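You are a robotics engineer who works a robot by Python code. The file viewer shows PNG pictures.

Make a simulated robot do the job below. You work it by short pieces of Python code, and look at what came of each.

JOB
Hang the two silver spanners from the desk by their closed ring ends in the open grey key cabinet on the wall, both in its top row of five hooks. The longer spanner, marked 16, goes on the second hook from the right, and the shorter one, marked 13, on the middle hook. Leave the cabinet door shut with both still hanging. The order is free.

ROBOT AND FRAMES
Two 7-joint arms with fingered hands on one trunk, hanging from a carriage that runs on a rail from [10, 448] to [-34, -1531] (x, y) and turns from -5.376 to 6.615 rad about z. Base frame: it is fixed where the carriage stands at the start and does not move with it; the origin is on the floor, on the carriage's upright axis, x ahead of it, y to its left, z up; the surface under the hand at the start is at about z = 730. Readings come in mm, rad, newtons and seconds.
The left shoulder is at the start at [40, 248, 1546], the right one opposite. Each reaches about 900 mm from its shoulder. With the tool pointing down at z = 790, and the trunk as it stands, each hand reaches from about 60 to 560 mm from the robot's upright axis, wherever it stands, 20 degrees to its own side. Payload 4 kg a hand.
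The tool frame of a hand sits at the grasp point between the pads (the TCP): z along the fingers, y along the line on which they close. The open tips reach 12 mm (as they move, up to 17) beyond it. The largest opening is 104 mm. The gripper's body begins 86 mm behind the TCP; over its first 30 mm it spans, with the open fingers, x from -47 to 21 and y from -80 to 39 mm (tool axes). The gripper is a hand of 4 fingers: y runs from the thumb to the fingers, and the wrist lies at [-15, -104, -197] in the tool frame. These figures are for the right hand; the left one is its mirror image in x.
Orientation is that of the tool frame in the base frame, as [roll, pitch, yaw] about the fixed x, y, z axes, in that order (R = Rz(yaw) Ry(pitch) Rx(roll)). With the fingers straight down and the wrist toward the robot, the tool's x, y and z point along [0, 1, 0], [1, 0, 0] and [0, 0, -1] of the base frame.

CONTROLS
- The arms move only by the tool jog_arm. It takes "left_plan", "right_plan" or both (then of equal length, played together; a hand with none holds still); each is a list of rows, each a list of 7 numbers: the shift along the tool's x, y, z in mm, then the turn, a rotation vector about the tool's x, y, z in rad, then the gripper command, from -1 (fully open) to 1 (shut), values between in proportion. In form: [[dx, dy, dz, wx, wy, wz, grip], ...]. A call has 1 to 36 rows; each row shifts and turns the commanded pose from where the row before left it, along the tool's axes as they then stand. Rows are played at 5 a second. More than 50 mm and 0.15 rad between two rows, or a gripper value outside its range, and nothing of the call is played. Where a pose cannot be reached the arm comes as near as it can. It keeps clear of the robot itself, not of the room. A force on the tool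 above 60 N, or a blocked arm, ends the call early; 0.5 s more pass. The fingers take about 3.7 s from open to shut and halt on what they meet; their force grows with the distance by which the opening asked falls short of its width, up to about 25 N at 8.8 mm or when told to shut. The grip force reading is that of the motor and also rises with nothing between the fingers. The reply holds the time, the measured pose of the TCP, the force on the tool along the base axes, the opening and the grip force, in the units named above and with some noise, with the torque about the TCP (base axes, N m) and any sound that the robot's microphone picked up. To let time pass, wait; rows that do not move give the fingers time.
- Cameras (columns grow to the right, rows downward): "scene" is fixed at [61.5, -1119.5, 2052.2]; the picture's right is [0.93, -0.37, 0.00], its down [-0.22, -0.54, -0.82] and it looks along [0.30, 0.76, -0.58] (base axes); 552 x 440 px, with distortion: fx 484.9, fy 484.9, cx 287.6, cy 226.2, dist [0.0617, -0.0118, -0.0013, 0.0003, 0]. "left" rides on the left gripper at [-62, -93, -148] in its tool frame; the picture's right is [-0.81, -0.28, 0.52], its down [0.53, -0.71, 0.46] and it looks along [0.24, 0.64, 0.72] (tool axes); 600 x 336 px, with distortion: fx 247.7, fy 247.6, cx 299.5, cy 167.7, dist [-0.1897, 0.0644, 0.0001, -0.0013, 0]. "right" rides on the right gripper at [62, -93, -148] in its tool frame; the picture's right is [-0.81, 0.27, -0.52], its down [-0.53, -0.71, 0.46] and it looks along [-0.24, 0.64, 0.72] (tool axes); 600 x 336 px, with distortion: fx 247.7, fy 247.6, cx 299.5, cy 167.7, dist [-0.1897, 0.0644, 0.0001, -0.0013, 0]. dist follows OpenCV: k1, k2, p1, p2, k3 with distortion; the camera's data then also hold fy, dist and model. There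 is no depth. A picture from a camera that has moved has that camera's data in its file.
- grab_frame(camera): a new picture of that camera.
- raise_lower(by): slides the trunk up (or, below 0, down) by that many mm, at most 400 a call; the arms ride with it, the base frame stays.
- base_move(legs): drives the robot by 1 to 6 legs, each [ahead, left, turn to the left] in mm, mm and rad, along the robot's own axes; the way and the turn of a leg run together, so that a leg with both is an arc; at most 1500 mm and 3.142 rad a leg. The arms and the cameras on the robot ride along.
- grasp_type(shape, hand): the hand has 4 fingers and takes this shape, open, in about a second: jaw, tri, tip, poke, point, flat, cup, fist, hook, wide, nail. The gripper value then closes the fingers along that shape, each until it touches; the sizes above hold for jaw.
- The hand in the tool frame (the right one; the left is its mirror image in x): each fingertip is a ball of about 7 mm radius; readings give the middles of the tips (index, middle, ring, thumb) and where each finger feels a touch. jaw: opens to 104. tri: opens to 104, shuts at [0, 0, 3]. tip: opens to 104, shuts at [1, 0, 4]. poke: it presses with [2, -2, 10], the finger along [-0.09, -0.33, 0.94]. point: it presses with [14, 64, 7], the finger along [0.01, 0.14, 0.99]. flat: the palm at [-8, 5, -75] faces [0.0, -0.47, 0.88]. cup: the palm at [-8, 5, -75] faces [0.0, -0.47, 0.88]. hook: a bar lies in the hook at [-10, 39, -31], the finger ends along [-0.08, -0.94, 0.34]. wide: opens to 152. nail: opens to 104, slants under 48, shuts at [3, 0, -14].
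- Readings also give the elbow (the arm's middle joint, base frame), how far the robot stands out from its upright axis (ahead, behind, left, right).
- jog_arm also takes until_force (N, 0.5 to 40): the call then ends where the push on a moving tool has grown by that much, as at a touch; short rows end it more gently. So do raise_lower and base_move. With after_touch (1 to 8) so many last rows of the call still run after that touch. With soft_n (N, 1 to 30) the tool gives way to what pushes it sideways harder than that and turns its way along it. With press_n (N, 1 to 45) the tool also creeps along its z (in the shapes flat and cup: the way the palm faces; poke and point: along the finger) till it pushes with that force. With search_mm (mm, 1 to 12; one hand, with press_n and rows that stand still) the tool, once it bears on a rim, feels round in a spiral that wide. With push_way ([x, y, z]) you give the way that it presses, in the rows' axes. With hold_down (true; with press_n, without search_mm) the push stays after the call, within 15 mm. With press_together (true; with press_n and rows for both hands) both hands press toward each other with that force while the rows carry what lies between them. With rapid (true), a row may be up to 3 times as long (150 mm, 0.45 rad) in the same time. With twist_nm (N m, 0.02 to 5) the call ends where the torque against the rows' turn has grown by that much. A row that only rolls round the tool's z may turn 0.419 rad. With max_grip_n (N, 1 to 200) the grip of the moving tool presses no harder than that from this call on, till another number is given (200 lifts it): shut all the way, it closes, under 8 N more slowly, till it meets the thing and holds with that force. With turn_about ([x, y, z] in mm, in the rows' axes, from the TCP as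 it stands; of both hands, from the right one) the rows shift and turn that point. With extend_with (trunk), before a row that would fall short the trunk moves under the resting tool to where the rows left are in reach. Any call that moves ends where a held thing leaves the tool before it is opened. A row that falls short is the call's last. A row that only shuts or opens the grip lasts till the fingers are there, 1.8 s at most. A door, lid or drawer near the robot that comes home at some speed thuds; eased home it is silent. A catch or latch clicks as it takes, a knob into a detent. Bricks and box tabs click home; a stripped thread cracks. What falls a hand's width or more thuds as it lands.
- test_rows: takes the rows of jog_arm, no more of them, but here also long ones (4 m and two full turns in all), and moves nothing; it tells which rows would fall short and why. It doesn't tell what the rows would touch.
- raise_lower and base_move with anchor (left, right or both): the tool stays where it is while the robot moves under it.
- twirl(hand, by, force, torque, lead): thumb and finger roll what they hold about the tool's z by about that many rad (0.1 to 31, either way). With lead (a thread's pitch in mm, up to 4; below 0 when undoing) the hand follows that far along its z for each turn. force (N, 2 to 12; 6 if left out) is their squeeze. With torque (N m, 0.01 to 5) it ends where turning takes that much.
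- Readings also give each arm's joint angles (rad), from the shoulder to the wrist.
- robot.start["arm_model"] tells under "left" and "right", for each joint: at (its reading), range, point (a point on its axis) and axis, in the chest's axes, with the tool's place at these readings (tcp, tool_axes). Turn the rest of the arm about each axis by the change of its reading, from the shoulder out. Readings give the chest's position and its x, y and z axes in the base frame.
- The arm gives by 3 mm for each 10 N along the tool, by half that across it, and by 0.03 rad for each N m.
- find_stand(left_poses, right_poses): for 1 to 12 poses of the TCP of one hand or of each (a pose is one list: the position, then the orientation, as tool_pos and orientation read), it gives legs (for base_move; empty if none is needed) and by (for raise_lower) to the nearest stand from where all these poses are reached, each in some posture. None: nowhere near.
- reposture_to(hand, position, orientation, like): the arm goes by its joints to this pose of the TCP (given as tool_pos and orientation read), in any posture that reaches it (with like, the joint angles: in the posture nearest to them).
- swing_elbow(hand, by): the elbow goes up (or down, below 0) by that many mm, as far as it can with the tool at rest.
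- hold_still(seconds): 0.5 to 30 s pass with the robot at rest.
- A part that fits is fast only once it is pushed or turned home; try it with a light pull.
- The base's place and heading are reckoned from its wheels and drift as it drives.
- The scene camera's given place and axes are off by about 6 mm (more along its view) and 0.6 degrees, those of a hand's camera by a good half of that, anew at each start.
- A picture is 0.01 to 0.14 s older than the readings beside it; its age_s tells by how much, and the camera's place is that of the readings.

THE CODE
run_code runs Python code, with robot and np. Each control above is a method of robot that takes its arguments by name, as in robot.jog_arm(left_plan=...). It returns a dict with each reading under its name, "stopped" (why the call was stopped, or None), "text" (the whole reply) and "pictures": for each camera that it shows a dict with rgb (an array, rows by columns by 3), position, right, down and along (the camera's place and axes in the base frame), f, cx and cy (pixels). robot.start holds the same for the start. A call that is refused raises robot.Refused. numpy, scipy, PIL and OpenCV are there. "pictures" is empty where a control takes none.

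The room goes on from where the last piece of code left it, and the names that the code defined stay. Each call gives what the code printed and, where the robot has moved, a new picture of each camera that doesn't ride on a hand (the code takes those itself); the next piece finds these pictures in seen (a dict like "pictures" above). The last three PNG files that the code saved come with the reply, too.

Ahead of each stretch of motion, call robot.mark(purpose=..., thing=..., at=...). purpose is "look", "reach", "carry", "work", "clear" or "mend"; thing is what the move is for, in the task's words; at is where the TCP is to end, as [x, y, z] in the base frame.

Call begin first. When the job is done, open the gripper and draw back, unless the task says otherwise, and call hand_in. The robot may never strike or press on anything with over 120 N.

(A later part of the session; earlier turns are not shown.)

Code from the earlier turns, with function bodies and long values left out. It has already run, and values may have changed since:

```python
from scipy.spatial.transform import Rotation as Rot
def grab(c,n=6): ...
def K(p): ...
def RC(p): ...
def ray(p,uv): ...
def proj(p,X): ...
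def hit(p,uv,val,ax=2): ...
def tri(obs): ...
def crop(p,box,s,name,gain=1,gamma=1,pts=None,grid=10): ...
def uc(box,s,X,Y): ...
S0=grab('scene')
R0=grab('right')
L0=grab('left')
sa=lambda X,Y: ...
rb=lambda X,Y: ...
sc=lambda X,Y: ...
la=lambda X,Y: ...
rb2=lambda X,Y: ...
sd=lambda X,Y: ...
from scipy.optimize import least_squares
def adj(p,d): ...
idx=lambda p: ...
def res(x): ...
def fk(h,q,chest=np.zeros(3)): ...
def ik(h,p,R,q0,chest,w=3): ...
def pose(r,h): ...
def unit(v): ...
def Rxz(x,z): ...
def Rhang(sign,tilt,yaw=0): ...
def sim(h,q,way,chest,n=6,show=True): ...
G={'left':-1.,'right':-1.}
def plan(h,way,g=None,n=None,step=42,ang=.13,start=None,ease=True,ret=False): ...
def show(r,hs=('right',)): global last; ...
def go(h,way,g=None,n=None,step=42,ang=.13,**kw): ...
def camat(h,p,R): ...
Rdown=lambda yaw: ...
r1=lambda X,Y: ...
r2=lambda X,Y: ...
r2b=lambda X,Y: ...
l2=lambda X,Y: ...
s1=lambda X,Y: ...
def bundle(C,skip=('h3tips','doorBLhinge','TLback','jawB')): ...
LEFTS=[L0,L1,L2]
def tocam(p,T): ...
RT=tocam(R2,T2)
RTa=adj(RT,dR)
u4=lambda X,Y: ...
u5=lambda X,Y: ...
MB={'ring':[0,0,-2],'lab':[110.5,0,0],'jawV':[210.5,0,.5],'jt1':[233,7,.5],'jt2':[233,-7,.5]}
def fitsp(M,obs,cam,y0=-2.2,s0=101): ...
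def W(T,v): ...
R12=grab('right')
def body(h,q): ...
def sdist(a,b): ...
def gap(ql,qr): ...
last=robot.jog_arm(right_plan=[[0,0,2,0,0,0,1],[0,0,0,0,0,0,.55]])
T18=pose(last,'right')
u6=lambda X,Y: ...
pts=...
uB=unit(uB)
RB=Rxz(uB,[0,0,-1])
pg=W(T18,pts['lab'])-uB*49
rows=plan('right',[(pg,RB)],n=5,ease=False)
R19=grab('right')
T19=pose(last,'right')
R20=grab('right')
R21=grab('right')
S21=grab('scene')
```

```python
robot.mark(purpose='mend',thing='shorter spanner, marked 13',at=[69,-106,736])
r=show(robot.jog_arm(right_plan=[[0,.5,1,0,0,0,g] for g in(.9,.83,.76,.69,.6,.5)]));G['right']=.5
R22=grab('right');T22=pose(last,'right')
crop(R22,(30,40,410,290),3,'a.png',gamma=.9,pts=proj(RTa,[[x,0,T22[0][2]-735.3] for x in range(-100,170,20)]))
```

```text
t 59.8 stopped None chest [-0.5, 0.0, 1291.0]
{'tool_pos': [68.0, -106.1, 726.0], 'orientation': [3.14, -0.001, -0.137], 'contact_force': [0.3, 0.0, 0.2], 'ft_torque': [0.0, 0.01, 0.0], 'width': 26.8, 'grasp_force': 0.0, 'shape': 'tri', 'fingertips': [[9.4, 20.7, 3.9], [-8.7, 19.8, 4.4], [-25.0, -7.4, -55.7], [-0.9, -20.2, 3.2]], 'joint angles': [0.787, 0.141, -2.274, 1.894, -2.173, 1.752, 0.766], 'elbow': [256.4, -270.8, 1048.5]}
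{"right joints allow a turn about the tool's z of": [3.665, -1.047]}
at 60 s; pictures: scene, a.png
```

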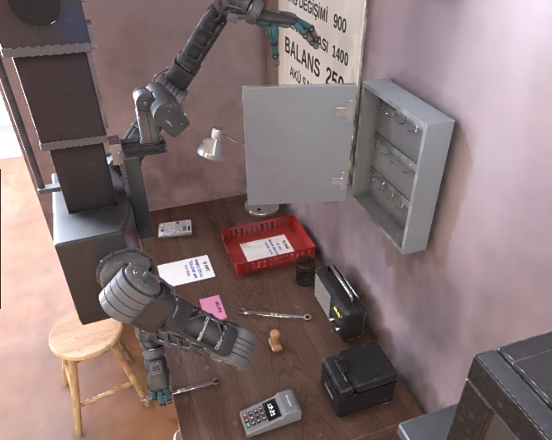

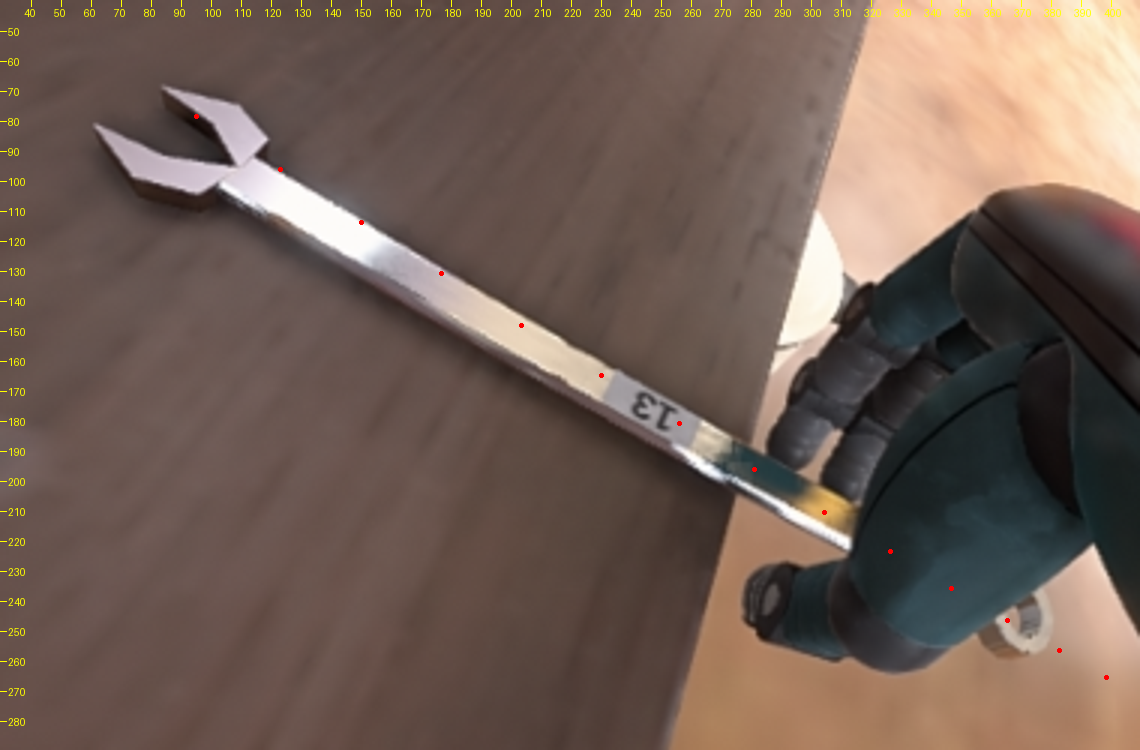

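```python
r=show(robot.jog_arm(right_plan=[[1.5,0.5,-5,0,0,-.016,.56],[1.5,.5,-5,0,0,-.016,.62]]));G['right']=.62
R23=grab('right');T23=pose(last,'right')
print(R23['position'],R22['position'],R19['position'],R12['position'])
crop(R23,(200,140,400,290),5,'a.png',gamma=.9,pts=proj(RTa,[[x,0,T23[0][2]-735.3] for x in range(-100,170,20)]))
```

```text
t 60.7 stopped None chest [-0.2, 0.6, 1290.7]
{'tool_pos': [71.2, -109.2, 735.5], 'orientation': [3.141, -0.001, -0.099], 'contact_force': [0.1, 0.2, -0.5], 'ft_torque': [-0.02, -0.03, 0.03], 'width': 21.3, 'grasp_force': 0.1, 'shape': 'tri', 'fingertips': [[7.3, 15.0, 2.5], [-9.1, 15.1, 2.8], [-25.4, -6.9, -57.9], [1.5, -9.5, 2.3]], 'touch': [[8.8, 8.5, 2.8], [-9.8, 9.3, 3.1], None, [1.4, -3.9, 0.7]], 'joint angles': [0.808, 0.143, -2.279, 1.932, -2.169, 1.773, 0.756], 'elbow': [260.5, -273.3, 1052.4]}
{"right joints allow a turn about the tool's z of": [3.142, -1.047]}
[141.3 -21.2 884.3] [141.8 -21.8 873.4] [138.3 -18.8 880.6] [418.6 -71.7 891.6]
at 61 s; pictures: scene, a.png
```

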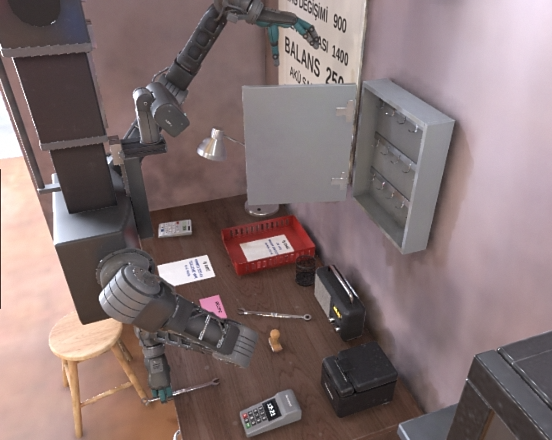

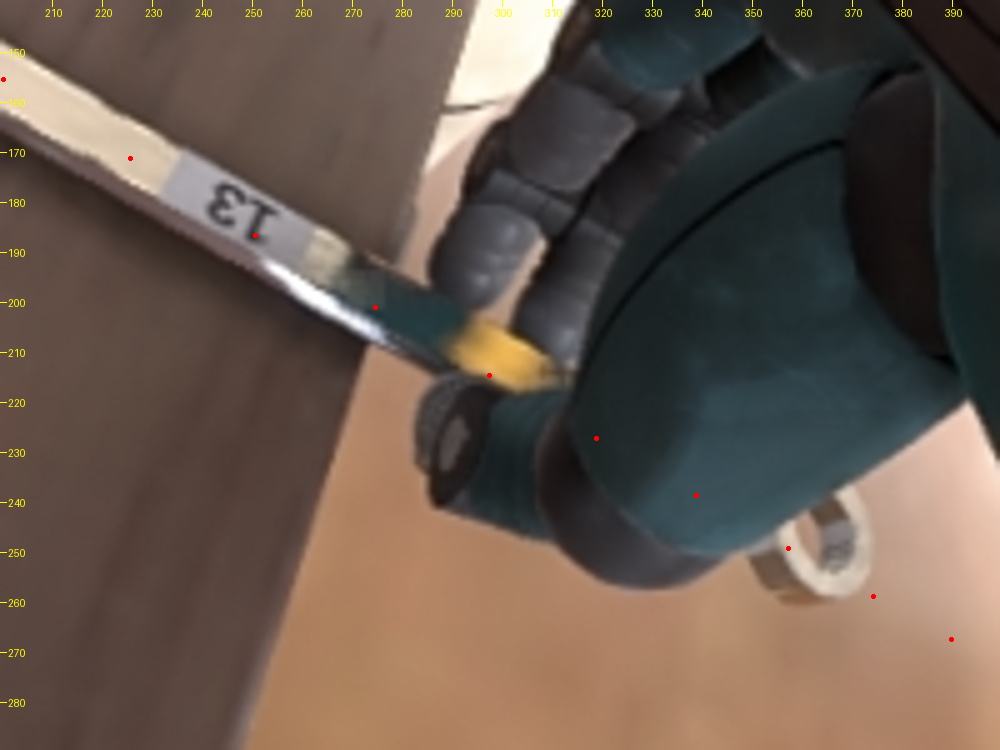

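```python
r=show(robot.jog_arm(right_plan=[[0,0,0,0,0,0,1]]*2,max_grip_n=7));G['right']=1.
R24=grab('right');T24=pose(last,'right')
crop(R24,(30,40,410,290),3,'a.png',gamma=.9)
```

```text
t 61.4 stopped stopped in row 1 (right hand): the held thing left the tool; the commanded pose is now the measured one chest [-0.2, 0.7, 1290.8]
{'tool_pos': [71.3, -108.9, 735.4], 'orientation': [3.141, -0.001, -0.099], 'contact_force': [0.2, 0.1, 0.6], 'mean force': [0.13, 0.13, 0.1], 'ft_torque': [-0.01, -0.05, -0.01], 'width': 16.3, 'grasp_force': 7.5, 'shape': 'tri', 'fingertips': [[8.6, 14.0, 3.8], [-7.6, 14.1, 3.6], [-24.9, -7.5, -59.6], [-0.1, -10.0, 2.0]], 'touch': [[7.3, 8.1, 3.3], [-8.1, 7.9, 2.7], None, [0.6, -3.3, 1.2]], 'joint angles': [0.808, 0.141, -2.279, 1.93, -2.169, 1.773, 0.756], 'elbow': [260.5, -273.3, 1052.4]}
{"right joints allow a turn about the tool's z of": [3.142, -1.047], 'stopped in row 1 (right hand)': 'the held thing left the tool; the commanded pose is now the measured one'}
at 61 s; pictures: scene, a.png
```

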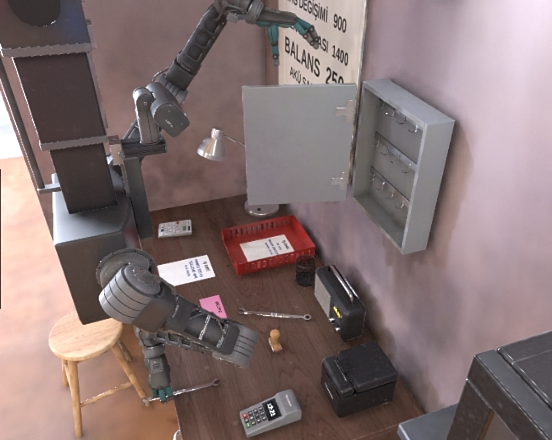

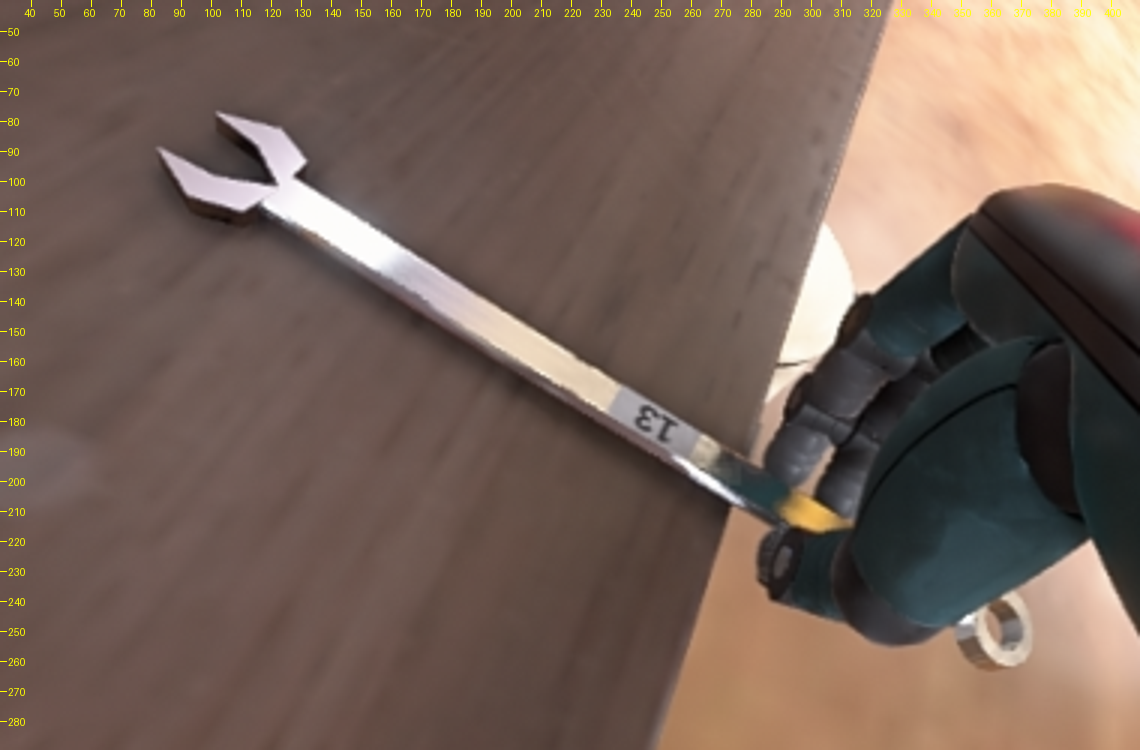

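```python
u7=lambda X,Y:uc((30,40),3,X,Y)
o,Rs=fitsp(MB,{'jawV':u7(277,186),'lab':u7(655,421),'jt1':u7(215,110),'jt2':u7(156,146),'ring':u7(1003,628)},RTa,s0=66,y0=2.4);print(o)
p,R=pose(last,'right');tip=np.array([167.,2.4,5.4]);tipW=p+R@tip;print(tipW)
def Rs_(th,yaw):
    th=np.radians(th);return Rot.from_euler('z',yaw,degrees=True).as_matrix()@Rxz([np.cos(th),0,-np.sin(th)],[-np.sin(th),0,-np.cos(th)])
y0=np.degrees(-0.099)
way1=[]
for s_ in np.linspace(0,1,10)[1:]:
    Rk=Rs_(63*s_,y0-60*s_**1.5);way1.append((tipW+[60*s_,-6*s_,-0.5]-Rk@tip,Rk))
way2=[([330,-120,930],Rs_(70,-105)),([420,-140,1030],Rs_(72,-145)),([540,-155,1220],Rs_(70,-175)),([640,-158,1440],Rs_(66,-181)),([665,-159,1495],Rs_(65,-181.3))]
ch=np.array(last['chest position']);q=sim('right',np.array(last['right_joint angles']),way1+way2,ch,n=3)
print(robot.test_rows(right_plan=plan('right',way1+way2,step=50,ang=.15))['text'])
```

```text
pinch [-0.8  3.3  1.2] rot deg [-3.8  0.3 -0.1] res [-0.5 -0.8 -0.7  1.8 -2.2  0.5  2.4 -0.7  0.7 -0.2  1.3 -0.1]
{'ring': array([-66.77799266,   3.35750665,  -0.48088481]), 'lab': array([43.73035648,  3.21361524,  0.9799591 ]), 'jawV': array([143.73137103,   2.99713017,   0.99489502]), 'jt1': array([166.24622726,   9.92579515,   0.42493839]), 'jt2': array([166.21584782,  -4.04377039,   1.34706404])}
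[ 237.2500454  -127.79796455  730.16842599]
[  81. -103.  755.] turn 0.13 q [ 0.86  0.21 -2.2   1.98 -2.06  1.75  0.66] err 0.0 elbow [ 273. -290. 1067.] wrist [104.  -1. 953.]
[ 94. -93. 775.] turn 0.14 q [ 0.89  0.27 -2.09  1.99 -1.92  1.73  0.56] err 0.0 elbow [ 280. -307. 1079.] wrist [148.   2. 970.]
[111. -82. 795.] turn 0.15 q [ 0.92  0.32 -1.99  1.97 -1.78  1.71  0.47] err 0.0 elbow [ 284. -324. 1089.] wrist [196.   1. 984.]
[132. -71. 813.] turn 0.16 q [ 0.93  0.38 -1.89  1.94 -1.64  1.69  0.38] err 0.0 elbow [ 284. -342. 1097.] wrist [246.  -6. 994.]
[157. -61. 830.] turn 0.17 q [ 0.93  0.44 -1.79  1.88 -1.5   1.68  0.29] err 0.0 elbow [ 282. -360. 1103.] wrist [ 297.  -22. 1000.]
[184. -55. 845.] turn 0.18 q [ 0.92  0.51 -1.7   1.82 -1.37  1.66  0.2 ] err 0.0 elbow [ 276. -378. 1108.] wrist [ 344.  -48. 1002.]
[213. -54. 859.] turn 0.19 q [ 0.9   0.57 -1.61  1.75 -1.24  1.64  0.12] err 0.0 elbow [ 267. -397. 1111.] wrist [ 385.  -84. 1000.]
[243. -58. 871.] turn 0.2 q [ 0.87  0.64 -1.53  1.69 -1.12  1.61  0.04] err 0.0 elbow [ 253. -418. 1113.] wrist [ 416. -128.  994.]
[270. -68. 881.] turn 0.21 q [ 0.82  0.72 -1.45  1.65 -1.    1.57 -0.06] err 0.0 elbow [ 235. -439. 1114.] wrist [ 435. -179.  984.]
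[ 330 -120  930] turn 0.7 q [ 0.64  1.14 -1.27  1.88 -0.67  1.12 -0.11] err 0.0 elbow [ 144. -529. 1165.] wrist [ 384. -321. 1012.]
[ 420 -140 1030] turn 0.7 q [ 0.57  1.4  -1.12  2.23 -0.34  0.41 -0.04] err 0.0 elbow [  95. -563. 1230.] wrist [ 330. -331. 1105.]
[ 540 -155 1220] turn 0.52 q [ 0.96  1.24 -0.88  2.31 -2.09  0.53  2.24] err 0.6 elbow [ 155. -547. 1233.] wrist [ 370. -275. 1301.]
[ 640 -158 1440] turn 0.13 q [ 1.54  0.78 -0.85  1.72 -1.78  1.07  2.08] err 0.0 elbow [ 286. -460. 1305.] wrist [ 464. -259. 1534.]
[ 665 -159 1495] turn 0.02 q [ 1.68  0.66 -0.85  1.48 -1.74  1.15  1.99] err 0.0 elbow [ 307. -427. 1341.] wrist [ 490. -260. 1592.]
every row is in reach
right fingertips at the last pose, as now bent (base frame): [[665.0, -145.0, 1487.0], [672.0, -145.0, 1501.0], [621.0, -165.0, 1543.0], [667.0, -169.0, 1494.0]]
at 61 s; pictures: scene
```

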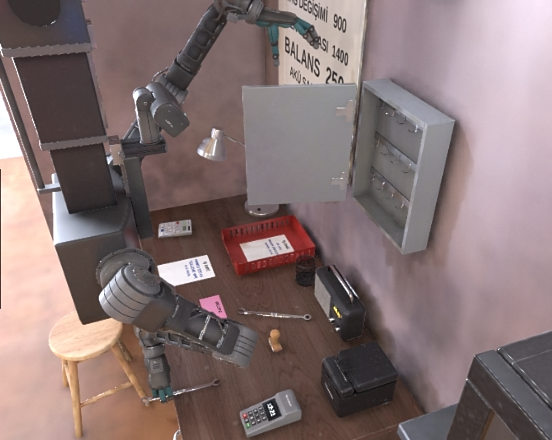

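```python
print('shelf corner',tri([(S0,(475,355)),(R0,(380,245))]))
robot.mark(purpose='carry',thing='shorter spanner, marked 13',at=[700,-159,1495])
go('right',way1,step=25,ang=.1)
R25=grab('right');T25=pose(last,'right')
crop(R25,(30,40,410,290),3,'a.png',gamma=.9,pts=proj(RTa,list(o.values())))
way2=[([350,-110,1010],Rs_(70,-100)),([460,-130,1200],Rs_(72,-138)),([570,-150,1370],Rs_(70,-168)),([645,-158,1475],Rs_(66,-181)),([668,-161,1500],Rs_(65,-181.3))]
ch=np.array(last['chest position']);q=sim('right',np.array(last['right_joint angles']),way2,ch,n=6)
```

```text
shelf corner (array([ 670.6, -680.6, 1355.8]), [63.2, 63.2])
t 65.3 stopped None chest [-0.2, 0.6, 1290.8]
{'tool_pos': [270.9, -66.0, 881.8], 'orientation': [-3.137, 1.103, -1.148], 'contact_force': [-1.1, -0.3, -0.1], 'ft_torque': [-0.02, -0.01, 0.02], 'width': 14.0, 'grasp_force': 6.8, 'shape': 'tri', 'fingertips': [[8.5, 13.8, 2.7], [-8.3, 13.8, 4.4], [-24.9, -5.2, -64.4], [1.0, -10.2, 2.0]], 'touch': [[9.5, 7.9, 2.0], [-8.6, 7.1, 2.9], None, [0.0, -4.0, 2.3]], 'joint angles': [0.82, 0.721, -1.454, 1.646, -0.995, 1.564, -0.058], 'elbow': [237.5, -438.4, 1112.5]}
{"right joints allow a turn about the tool's z of": [6.283, -5.061]}
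[ 350 -110 1010] turn 0.6 q [ 0.79  1.13 -1.22  1.94 -0.65  1.23  0.07] err 0.0 elbow [ 164. -529. 1183.] wrist [ 422. -306. 1092.]
[ 460 -130 1200] turn 0.66 q [ 1.02  1.36 -1.03  2.19 -0.58  0.68  0.63] err 0.0 elbow [ 127. -560. 1256.] wrist [ 394. -330. 1275.]
[ 570 -150 1370] turn 0.52 q [ 1.6   1.14 -1.15  2.03 -1.42  0.68  1.86] err 0.0 elbow [ 201. -531. 1309.] wrist [ 415. -290. 1451.]
[ 645 -158 1475] turn 0.24 q [ 1.86  0.83 -1.19  1.62 -1.58  0.93  2.07] err 0.0 elbow [ 266. -469. 1370.] wrist [ 469. -259. 1569.]
[ 668 -161 1500] turn 0.02 q [ 1.9   0.74 -1.18  1.45 -1.54  0.98  1.99] err 0.0 elbow [ 280. -447. 1385.] wrist [ 493. -262. 1597.]
at 65 s; pictures: scene, a.png
```

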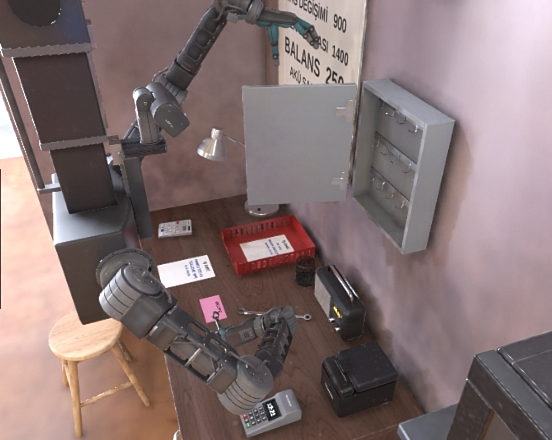

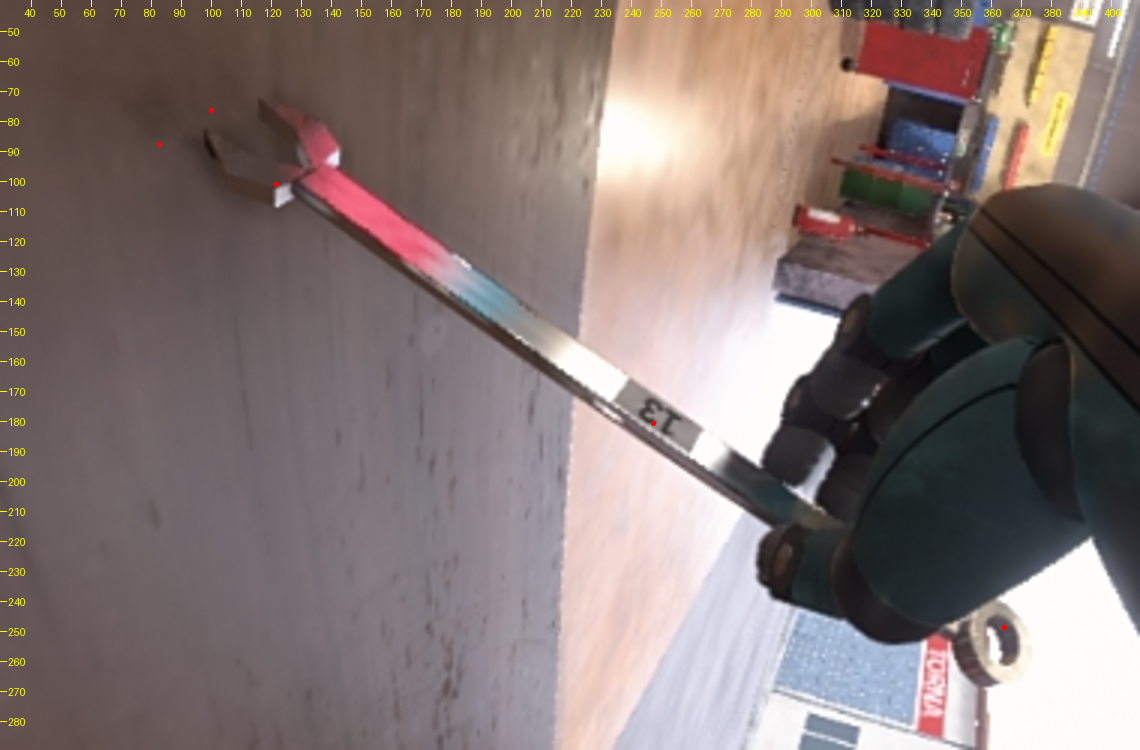

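```python
go('right',way2,step=36,ang=.11)
R26=grab('right');T26=pose(last,'right');L26=grab('left');S26=grab('scene');LEFTS.append(L26)
crop(R26,(0,0,600,336),2,'a.png',gamma=.9,grid=50);crop(R26,(290,220,400,300),10,'b.png',gamma=.9);crop(L26,(395,50,505,150),10,'c.png',gain=1.6)
```

```text
t 70.4 stopped None chest [-0.3, 0.6, 1290.8]
{'tool_pos': [667.7, -157.7, 1500.0], 'orientation': [-3.133, 1.131, 3.134], 'contact_force': [-0.1, -0.5, -0.9], 'ft_torque': [0.01, -0.01, -0.03], 'width': 10.6, 'grasp_force': 6.4, 'shape': 'tri', 'fingertips': [[7.6, 13.8, 3.5], [-8.6, 13.0, 2.7], [-25.3, -3.8, -65.6], [0.3, -9.4, 2.1]], 'touch': [[7.5, 8.0, 5.0], [-8.3, 7.3, 2.8], None, [-0.5, -4.1, 3.3]], 'joint angles': [1.89, 0.738, -1.171, 1.452, -1.539, 0.986, 1.991], 'elbow': [282.6, -444.7, 1384.2]}
{"right joints allow a turn about the tool's z of": [0.698, -5.76]}
at 70 s; pictures: scene, a.png, b.png, c.png
```

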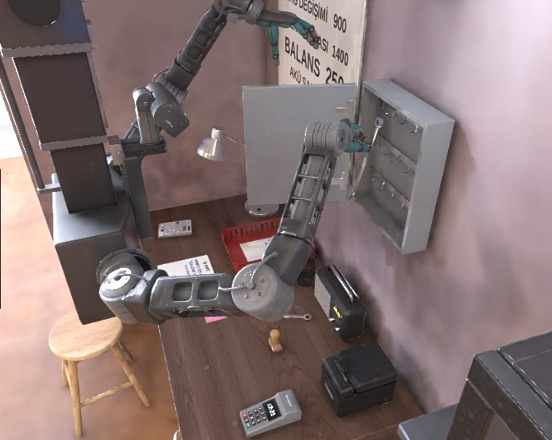

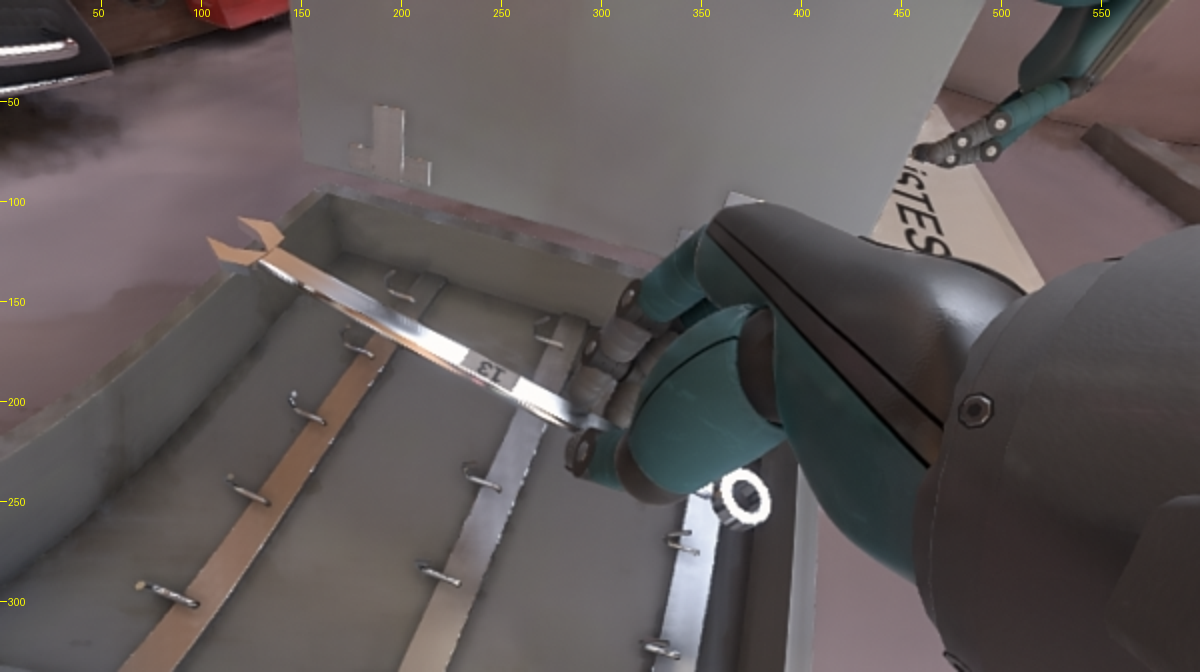

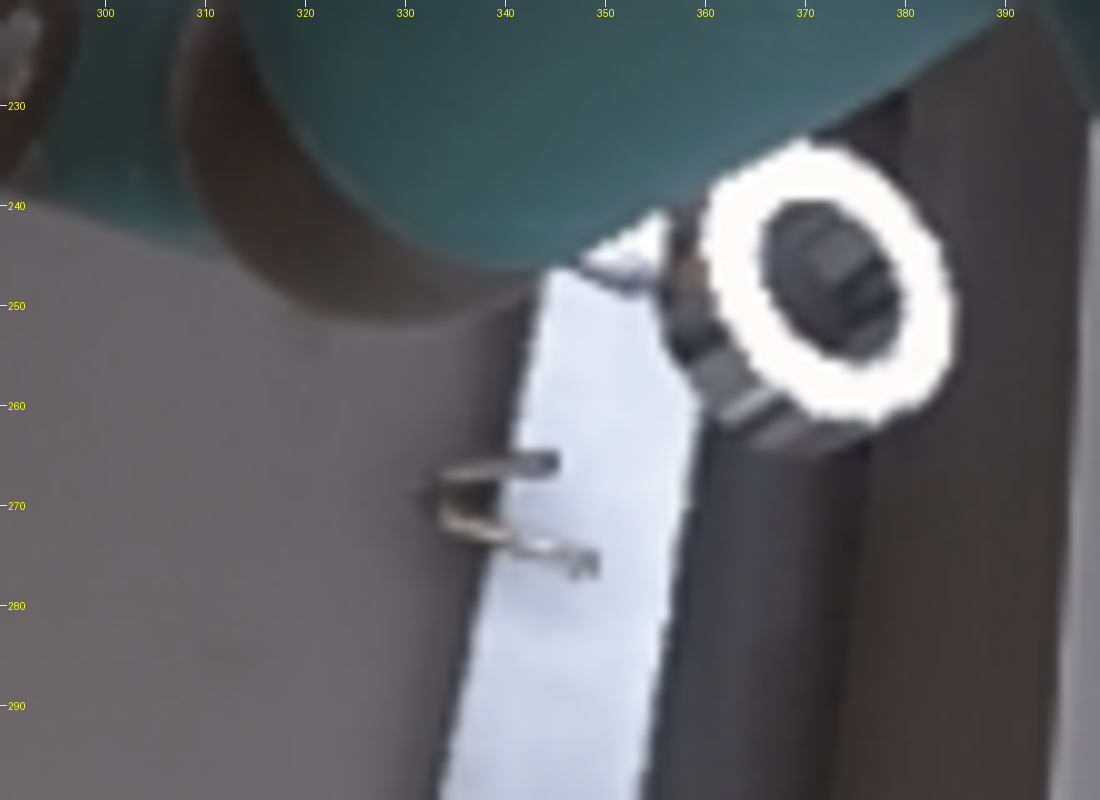

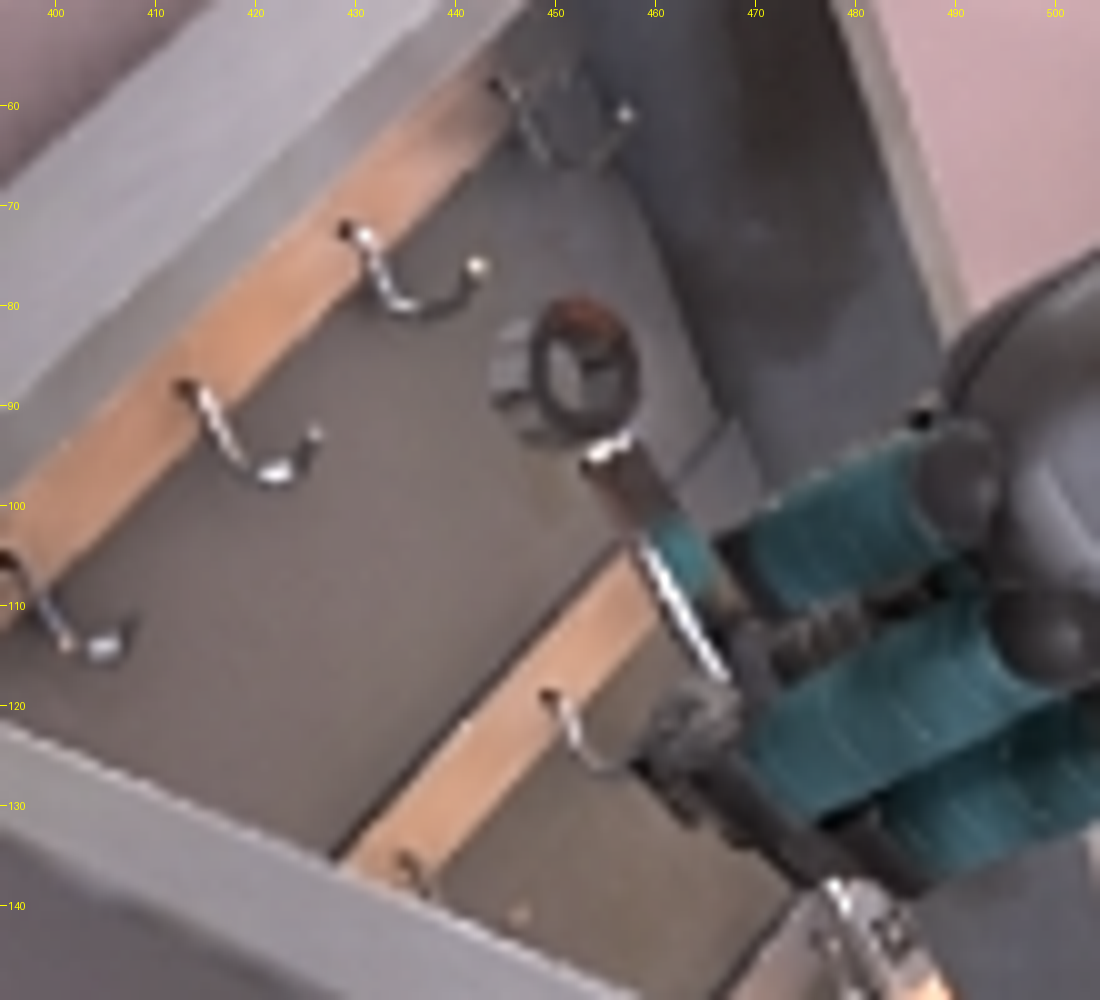

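```python
crop(S26,(350,95,430,165),13,'a.png');crop(R26,(60,95,290,315),5,'b.png',gamma=.85);crop(R26,(300,250,370,336),10,'c.png',gamma=.85)
```

```text
at 70 s; pictures: a.png, b.png, c.png
```

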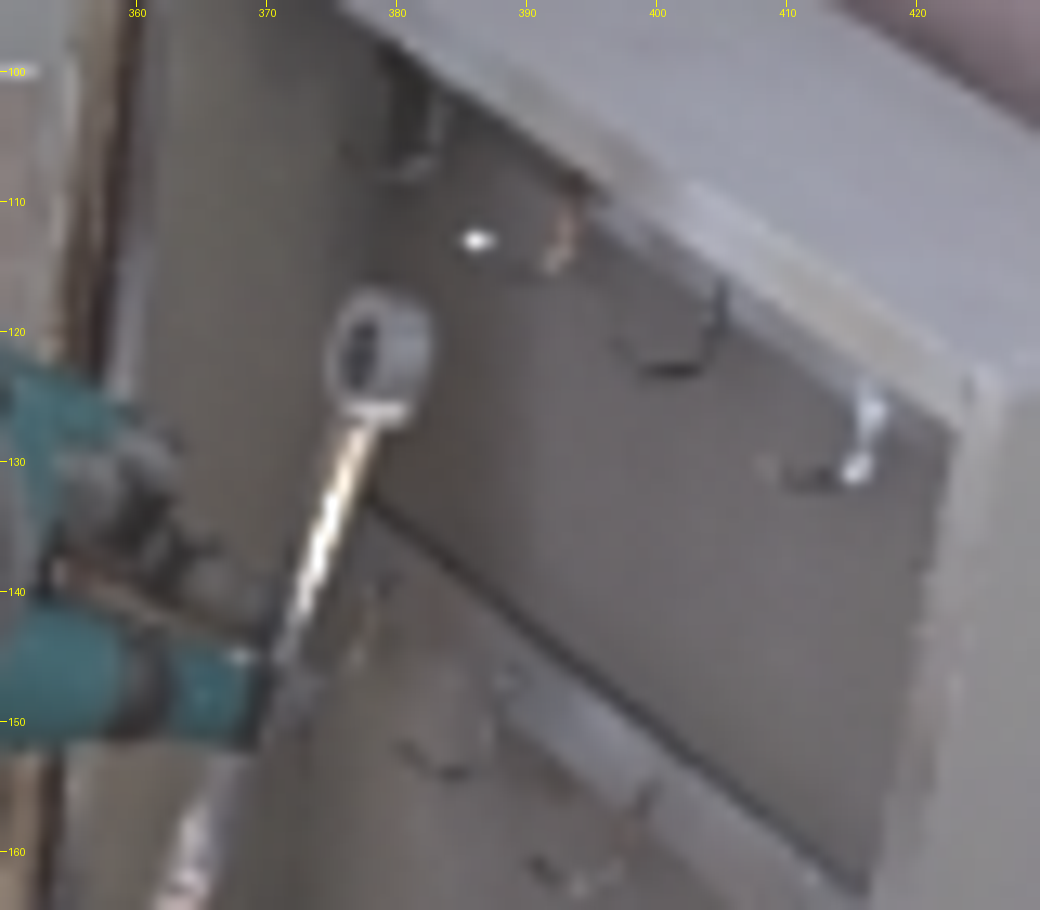

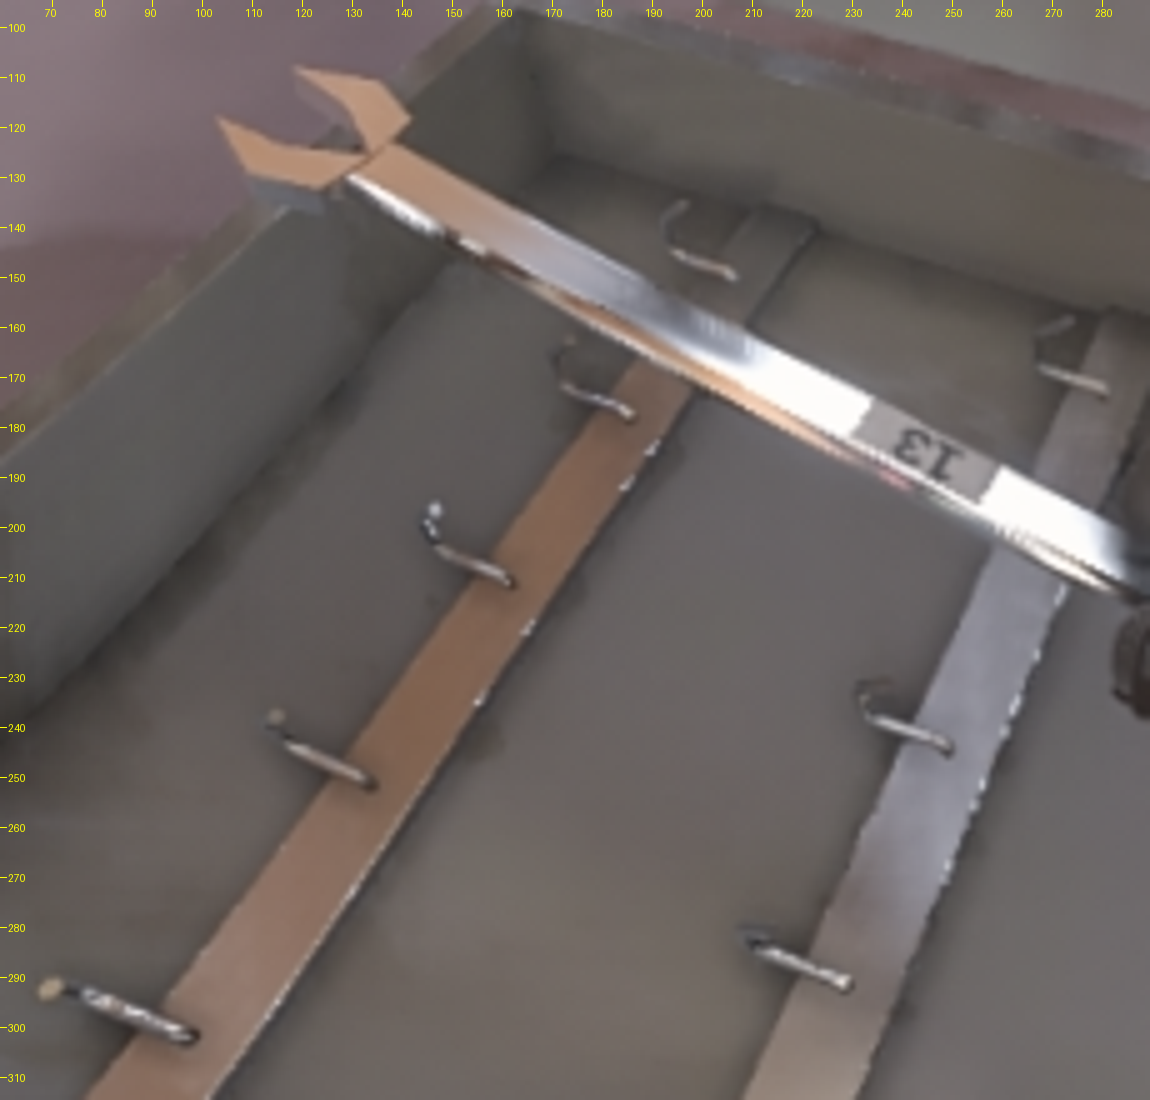

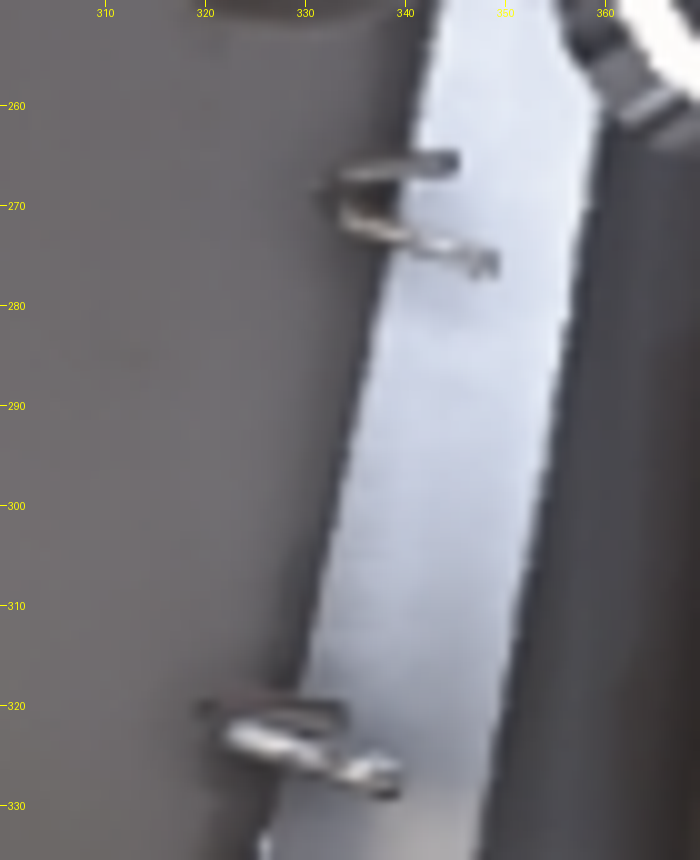

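```python
a26=lambda X,Y:(R26,uc((60,95),5,X,Y));c26=lambda X,Y:(R26,uc((300,250),10,X,Y));l26=lambda X,Y:(L26,uc((395,50),10,X,Y));s26=lambda X,Y:(S0,uc((350,95),13,X,Y))
# (row,col,kind,obs): row 0 top, col 1..5 from the left, kind 0 tip / 1 root
HO=[(0,4,0,c26(446,161)),(0,4,1,c26(487,264)),(0,5,0,c26(334,716)),(0,5,1,c26(388,784)),
(1,1,0,a26(1068,321)),(1,1,1,a26(1105,391)),(1,4,0,a26(885,687)),(1,4,1,a26(948,749)),(1,5,0,a26(762,937)),(1,5,1,a26(846,986)),
(2,1,0,a26(684,205)),(2,1,1,a26(733,276)),(2,2,0,a26(571,343)),(2,2,1,a26(631,415)),(2,3,0,a26(435,510)),(2,3,1,a26(512,583)),(2,4,0,a26(276,718)),(2,4,1,a26(370,786)),(2,5,0,a26(51,989)),(2,5,1,a26(191,1037)),
(0,3,0,l26(316,433)),(0,4,0,l26(477,265)),(0,5,0,l26(626,114)),(0,3,1,l26(183,388)),(0,4,1,l26(346,231)),(0,5,1,l26(495,85)),(1,4,1,l26(549,696)),(1,3,0,l26(520,915)),(1,3,1,l26(405,860)),
(0,2,0,rb(407,174)),(0,3,0,rb(549,268)),(0,4,0,rb(690,367)),(1,3,0,rb(470,502)),(1,4,0,rb(590,581)),(1,5,0,rb(712,654)),(2,5,0,rb(618,803)),(2,2,0,rb(315,603)),
(0,2,0,la(520,187)),(0,3,0,la(750,39)),(1,3,0,la(651,394)),(1,4,0,la(836,285)),(1,2,0,la(500,485)),(2,3,0,la(606,606)),(2,4,0,la(736,530)),(2,5,0,la(895,444)),(1,3,1,la(592,331)),(1,4,1,la(764,226)),
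(0,2,0,s1(333,348)),(0,3,0,s1(420,411)),(0,4,0,s1(510,484)),(1,1,0,s1(218,605)),(1,3,0,s1(368,731)),(1,2,0,s1(287,660))]
HO+=[(r_,c_,0,(L26,l2(*u)[1])) for r_,c_,u in[(1,4,(761,689)),(1,5,(840,596)),(2,5,(918,834))]]
def hook(g,r_,c_,k=0):
    return g[:3]+Rot.from_euler('z',g[3]).apply([k*g[6],-(c_-3)*g[4],-r_*g[5]+k*g[7]])
def gridfit(HO,free):
    pics=[]
    for ob in [h[3] for h in HO]+[o_ for v in free.values() for o_ in v]:
        if not any(ob[0] is q for q in pics):pics.append(ob[0])
    which=lambda p:0 if p['f']>400 else 2 if any(p is l for l in LEFTS) else 1
    ix=lambda p:[p is q for q in pics].index(True);n0=26+6*len(pics)
    cams_=lambda x:[adj(p,x[8+6*which(p):14+6*which(p)]+x[26+6*i:32+6*i]) for i,p in enumerate(pics)]
    def res(x):
        cams=cams_(x);r=[]
        for r_,c_,k,(p,uv) in HO:r+=list((proj(cams[ix(p)],hook(x,r_,c_,k))[0]-uv)/.4)
        for j,v in enumerate(free.values()):
            for p,uv in v:r+=list((proj(cams[ix(p)],x[n0+3*j:n0+3*j+3])[0]-uv)/.4)
        r+=list(x[8:14]/np.array([4,4,8,.007,.007,.007]))+list(x[14:26]/np.array([2.2,2.2,3,.004,.004,.004]*2))+list(x[26:n0]/np.array([.6,.6,.6,.001,.001,.001]*len(pics)))
        r+=list((proj(adj(RT,x[14:20]),[3.1,-20.1,-15.7])[0]-r2b(268,528)[1])/1.)
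        return np.array(r)
    s=least_squares(res,np.r_[740,-158,1555,-.02,52.6,110,24,11,np.zeros(n0-8),np.concatenate([tri(v)[0] for v in free.values()])],loss='soft_l1',x_scale='jac',max_nfev=20)
    print('cost',s.cost,len(s.fun),'grid',s.x[:8].round(3),'\n',s.x[8:26].reshape(3,6).round(4))
    cams=cams_(s.x)
    return s.x[:8],s.x[8:26].reshape(3,6),{k:s.x[n0+3*j:n0+3*j+3] for j,k in enumerate(free)},(lambda p:cams[ix(p)])
fr={'ring':[(R26,uc((290,220),10,830,283)),l26(585,368),s26(362,353)]}
g,(dS,dR,dL),F,cam=gridfit(HO,fr);print(F,[(proj(cam(p),F['ring'])[0]-uv).round(2) for p,uv in fr['ring']])
print('ring in tool',T26[1].T@(F['ring']-T26[0]))
RTb=tocam(cam(R26),T26)
o,Rs=fitsp(MB,{'jawV':a26(371,153)[1],'lab':a26(928,456)[1],'jt1':a26(292,65)[1],'jt2':a26(216,116)[1],'ring':fr['ring'][0][1]},RTb,s0=66,y0=2.0);print(o)
print('spanner axes in base\n',(T26[1]@Rs).round(3))
LC=cam(L26)
print('hook3',hook(g,0,3),[hit(LC,l26(*u)[1],hook(g,0,3)[1],1).round(1) for u in[(316,433),(306,460),(275,473),(245,468),(222,435),(205,395),(183,388)]])
print([hit(cam(L0),la(*uv)[1],hook(g,0,3)[1],1).round(1) for uv in [(660,22),(658,50),(672,62),(692,66),(715,58),(735,47),(750,39)]])
```

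```text
cost 1165.628147912816 168 grid [ 737.836 -153.743 1559.489   -0.044   51.717  109.973   24.736   10.776] 
 [[ -0.6371  -0.0668  17.3139  -0.0005   0.0007  -0.0044]
 [-10.5525   3.53   -20.5281  -0.0148   0.0534   0.071 ]
 [ -3.0235  -2.5446  -4.5947  -0.0006   0.0018   0.0065]]
{'ring': array([ 693.94900187, -181.31155475, 1572.7808427 ])} [array([ 0.  , -1.62]), array([ -0.02, -11.66]), array([9.98, 1.03])]
ring in tool [-77.10655374 -23.47149753  -6.87276179]
pinch [ -3.9 -15.4  -0.1] rot deg [-5.6 -7.6  7.5] res [  2.2   0.6   5.6  -1.9  -1.4  -0.7   3.    0.8  -8.  -10.4 -24.9  -0.2]
{'ring': array([-68.45140413, -24.19221938, -10.72859103]), 'lab': array([39.85601602, -9.66066361,  5.78160664]), 'jawV': array([138.05867924,   3.38502483,  19.43067066]), 'jt1': array([159.34605782,  13.22909573,  21.70921873]), 'jt2': array([160.99460109,  -0.60652825,  23.07223531])}
spanner axes in base
 [[-0.297 -0.023  0.954]
 [ 0.131  0.989  0.064]
 [-0.946  0.144 -0.291]]
hook3 [ 737.83557921 -153.74257397 1559.48874164] [array([ 736.6, -153.7, 1559.6]), array([ 741.4, -153.7, 1554.2]), array([ 749.6, -153.7, 1551.9]), array([ 755.8, -153.7, 1553.4]), array([ 757.4, -153.7, 1560.6]), array([ 756.9, -153.7, 1569.2]), array([ 761.1, -153.7, 1571.1])]
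[array([ 759.1, -153.7, 1559.8]), array([ 757.9, -153.7, 1553.2]), array([ 753.7, -153.7, 1551.1]), array([ 748.6, -153.7, 1551.2]), array([ 743.9, -153.7, 1554.1]), array([ 740.4, -153.7, 1557.3]), array([ 737.8, -153.7, 1559.5])]
at 70 s; pictures: none, as the robot has not moved
```

```python
g0=np.array([740,-158,1555,-.02,52.6,110,24,11])
for r_,c_,k,(p,uv) in HO: print(r_,c_,k,np.round(uv,1),(proj(p,hook(g0,r_,c_,k))[0]-uv).round(1))
print(tri(fr['ring']),R26['position'],T26)
```

```text
0 4 0 [344.1 265.6] [-11.3  55.7]
0 4 1 [348.2 275.9] [-10.5  51.8]
0 5 0 [332.9 321.1] [-14.9  70. ]
0 5 1 [338.3 327.9] [-13.3  63.9]
1 1 0 [273.1 158.7] [0.9 0.3]
1 1 1 [280.5 172.7] [0.4 0.8]
1 4 0 [236.5 231.9] [-21.9  48.8]
1 4 1 [249.1 244.3] [-20.3  46.9]
1 5 0 [211.9 281.9] [-26.2  59.6]
1 5 1 [228.7 291.7] [-24.6  56. ]
2 1 0 [196.3 135.5] [0.9 0.1]
2 1 1 [206.1 149.7] [0.9 0.5]
2 2 0 [173.7 163.1] [ 0.7 -0.1]
2 2 1 [185.7 177.5] [0.7 0.3]
2 3 0 [146.5 196.5] [1.2 0.1]
2 3 1 [161.9 211.1] [0.5 0. ]
2 4 0 [114.7 238.1] [ 1.3 -0.3]
2 4 1 [133.5 251.7] [ 1.1 -0.7]
2 5 0 [ 69.7 292.3] [ 2.4 -0.9]
2 5 1 [ 97.7 301.9] [ 1.2 -0.9]
0 3 0 [426.1  92.8] [ 1.8 -0.5]
0 4 0 [442.2  76. ] [ 2.  -0.3]
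0 5 0 [457.1  60.9] [ 2.1 -0.6]
0 3 1 [412.8  88.3] [ 2.3 -0.5]
0 4 1 [429.1  72.6] [ 2.2 -0.7]
0 5 1 [444.  58.] [ 2.3 -0.8]
1 4 1 [449.4 119.1] [ 1.8 -0.2]
1 3 0 [446.5 141. ] [ 2.2 -0.3]
1 3 1 [435.  135.5] [ 1.8 -0.4]
0 2 0 [180.9  34.3] [2.1 0.5]
0 3 0 [209.3  53.1] [1.7 0.9]
0 4 0 [237.5  72.9] [1.5 0.6]
1 3 0 [193.5  99.9] [1.7 0.3]
1 4 0 [217.5 115.7] [1.2 0.5]
1 5 0 [241.9 130.3] [0.2 1.8]
2 5 0 [223.1 160.1] [ 2.  -0.2]
2 2 0 [162.5 120.1] [ 2.3 -0.2]
0 2 0 [488.5  36.9] [ 2.7 -1.9]
0 3 0 [534.5   7.3] [ 4.5 -3.4]
1 3 0 [514.7  78.3] [ 2.4 -1.8]
1 4 0 [551.7  56.5] [ 3.5 -2.2]
1 2 0 [484.5  96.5] [ 2.1 -1.2]
2 3 0 [505.7 120.7] [ 1.6 -1. ]
2 4 0 [531.7 105.5] [ 2.1 -1.3]
2 5 0 [563.5  88.3] [ 2.9 -1.7]
1 3 1 [502.9  65.7] [ 2.5 -1.6]
1 4 1 [537.3  44.7] [ 3.6 -2.3]
0 2 0 [386.1 113. ] [-1.   3.6]
0 3 0 [397.  120.9] [-1.2  3.4]
0 4 0 [408.2 130. ] [-1.1  2.6]
1 1 0 [371.8 145.1] [-0.9  1.9]
1 3 0 [390.5 160.9] [-0.3  2.7]
1 2 0 [380.4 152. ] [-0.1  3.1]
1 4 0 [461.3 124.3] [ 1.8 -0.5]
1 5 0 [474.5 108.8] [ 1.9 -0.7]
2 5 0 [487.5 148.5] [ 1.7 -0.1]
(array([ 687. , -155.5, 1565.7]), [2.0, 2.5, 3.7]) [ 506.1 -247.8 1506. ] (array([ 667.7, -157.7, 1500. ]), array([[-0.42574291,  0.01536694,  0.90471367],
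       [ 0.00323258,  0.99987523, -0.01546211],
       [-0.9048384 , -0.00365832, -0.42573947]]))
at 70 s; pictures: none, as the robot has not moved
```

```python
HO=[(r_,c_-1 if (ob[0] is R26 and r_<2 and c_>=4) else c_,k,ob) for r_,c_,k,ob in HO]
g,(dS,dR,dL),F,cam=gridfit(HO,fr);print(F,[(proj(cam(p),F['ring'])[0]-uv).round(2) for p,uv in fr['ring']])
print('ring in tool',T26[1].T@(F['ring']-T26[0]))
RTb=tocam(cam(R26),T26)
o,Rs=fitsp(MB,{'jawV':a26(371,153)[1],'lab':a26(928,456)[1],'jt1':a26(292,65)[1],'jt2':a26(216,116)[1],'ring':fr['ring'][0][1]},RTb,s0=66,y0=2.0);print(o)
print('spanner axes in base\n',(T26[1]@Rs).round(3))
LC=cam(L26);SC=cam(S0)
print('hook3',hook(g,0,3),[hit(LC,l26(*u)[1],hook(g,0,3)[1],1).round(1) for u in[(316,433),(306,460),(275,473),(245,468),(222,435),(205,395),(183,388)]])
print([hit(cam(L0),la(*uv)[1],hook(g,0,3)[1],1).round(1) for uv in [(660,22),(658,50),(672,62),(692,66),(715,58),(735,47),(750,39)]])
```

```text
cost 31.29302292443873 168 grid [ 740.333 -157.345 1555.375   -0.017   52.77   110.335   24.111   11.353] 
 [[ 0.1366  1.1417  4.9726 -0.005   0.0003 -0.0057]
 [ 0.1751  0.7591  1.0911  0.0014  0.0026  0.0029]
 [ 0.8025 -0.01   -2.6795  0.0013  0.0002 -0.0005]]
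{'ring': array([ 683.74549435, -158.43430823, 1563.15484492])} [array([ 0.03, -0.03]), array([-0.04, -0.05]), array([0.06, 0.17])]
ring in tool [-63.97855781  -0.71868715 -12.35957781]
pinch [-0.8  2.8  3.5] rot deg [  0.6 -11.3   2.8] res [-0.9  0.1  0.1 -0.3 -1.3  0.5  1.6 -0.5  0.2  0.7  1.2  0. ]
{'ring': array([-65.04200182,  -0.33514259, -11.3816134 ]), 'lab': array([42.80466944,  4.99604102, 12.17521106]), 'jawV': array([140.65849794,   9.84646137,  32.20897434]), 'jt1': array([162.33690499,  17.93038919,  36.67515603]), 'jt2': array([163.05811826,   3.94965755,  36.53733596])}
spanner axes in base
 [[-0.239  0.046  0.97 ]
 [ 0.049  0.998 -0.036]
 [-0.97   0.039 -0.241]]
hook3 [ 740.33347219 -157.34485979 1555.37458931] [array([ 739.9, -157.3, 1555.5]), array([ 744.7, -157.3, 1550.1]), array([ 753. , -157.3, 1547.8]), array([ 759.3, -157.3, 1549.3]), array([ 760.9, -157.3, 1556.6]), array([ 760.4, -157.3, 1565.1]), array([ 764.6, -157.3, 1567. ])]
[array([ 761.9, -157.3, 1555.5]), array([ 760.6, -157.3, 1548.9]), array([ 756.4, -157.3, 1546.8]), array([ 751.3, -157.3, 1546.9]), array([ 746.5, -157.3, 1549.8]), array([ 742.9, -157.3, 1553.1]), array([ 740.3, -157.3, 1555.3])]
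at 70 s; pictures: none, as the robot has not moved
```

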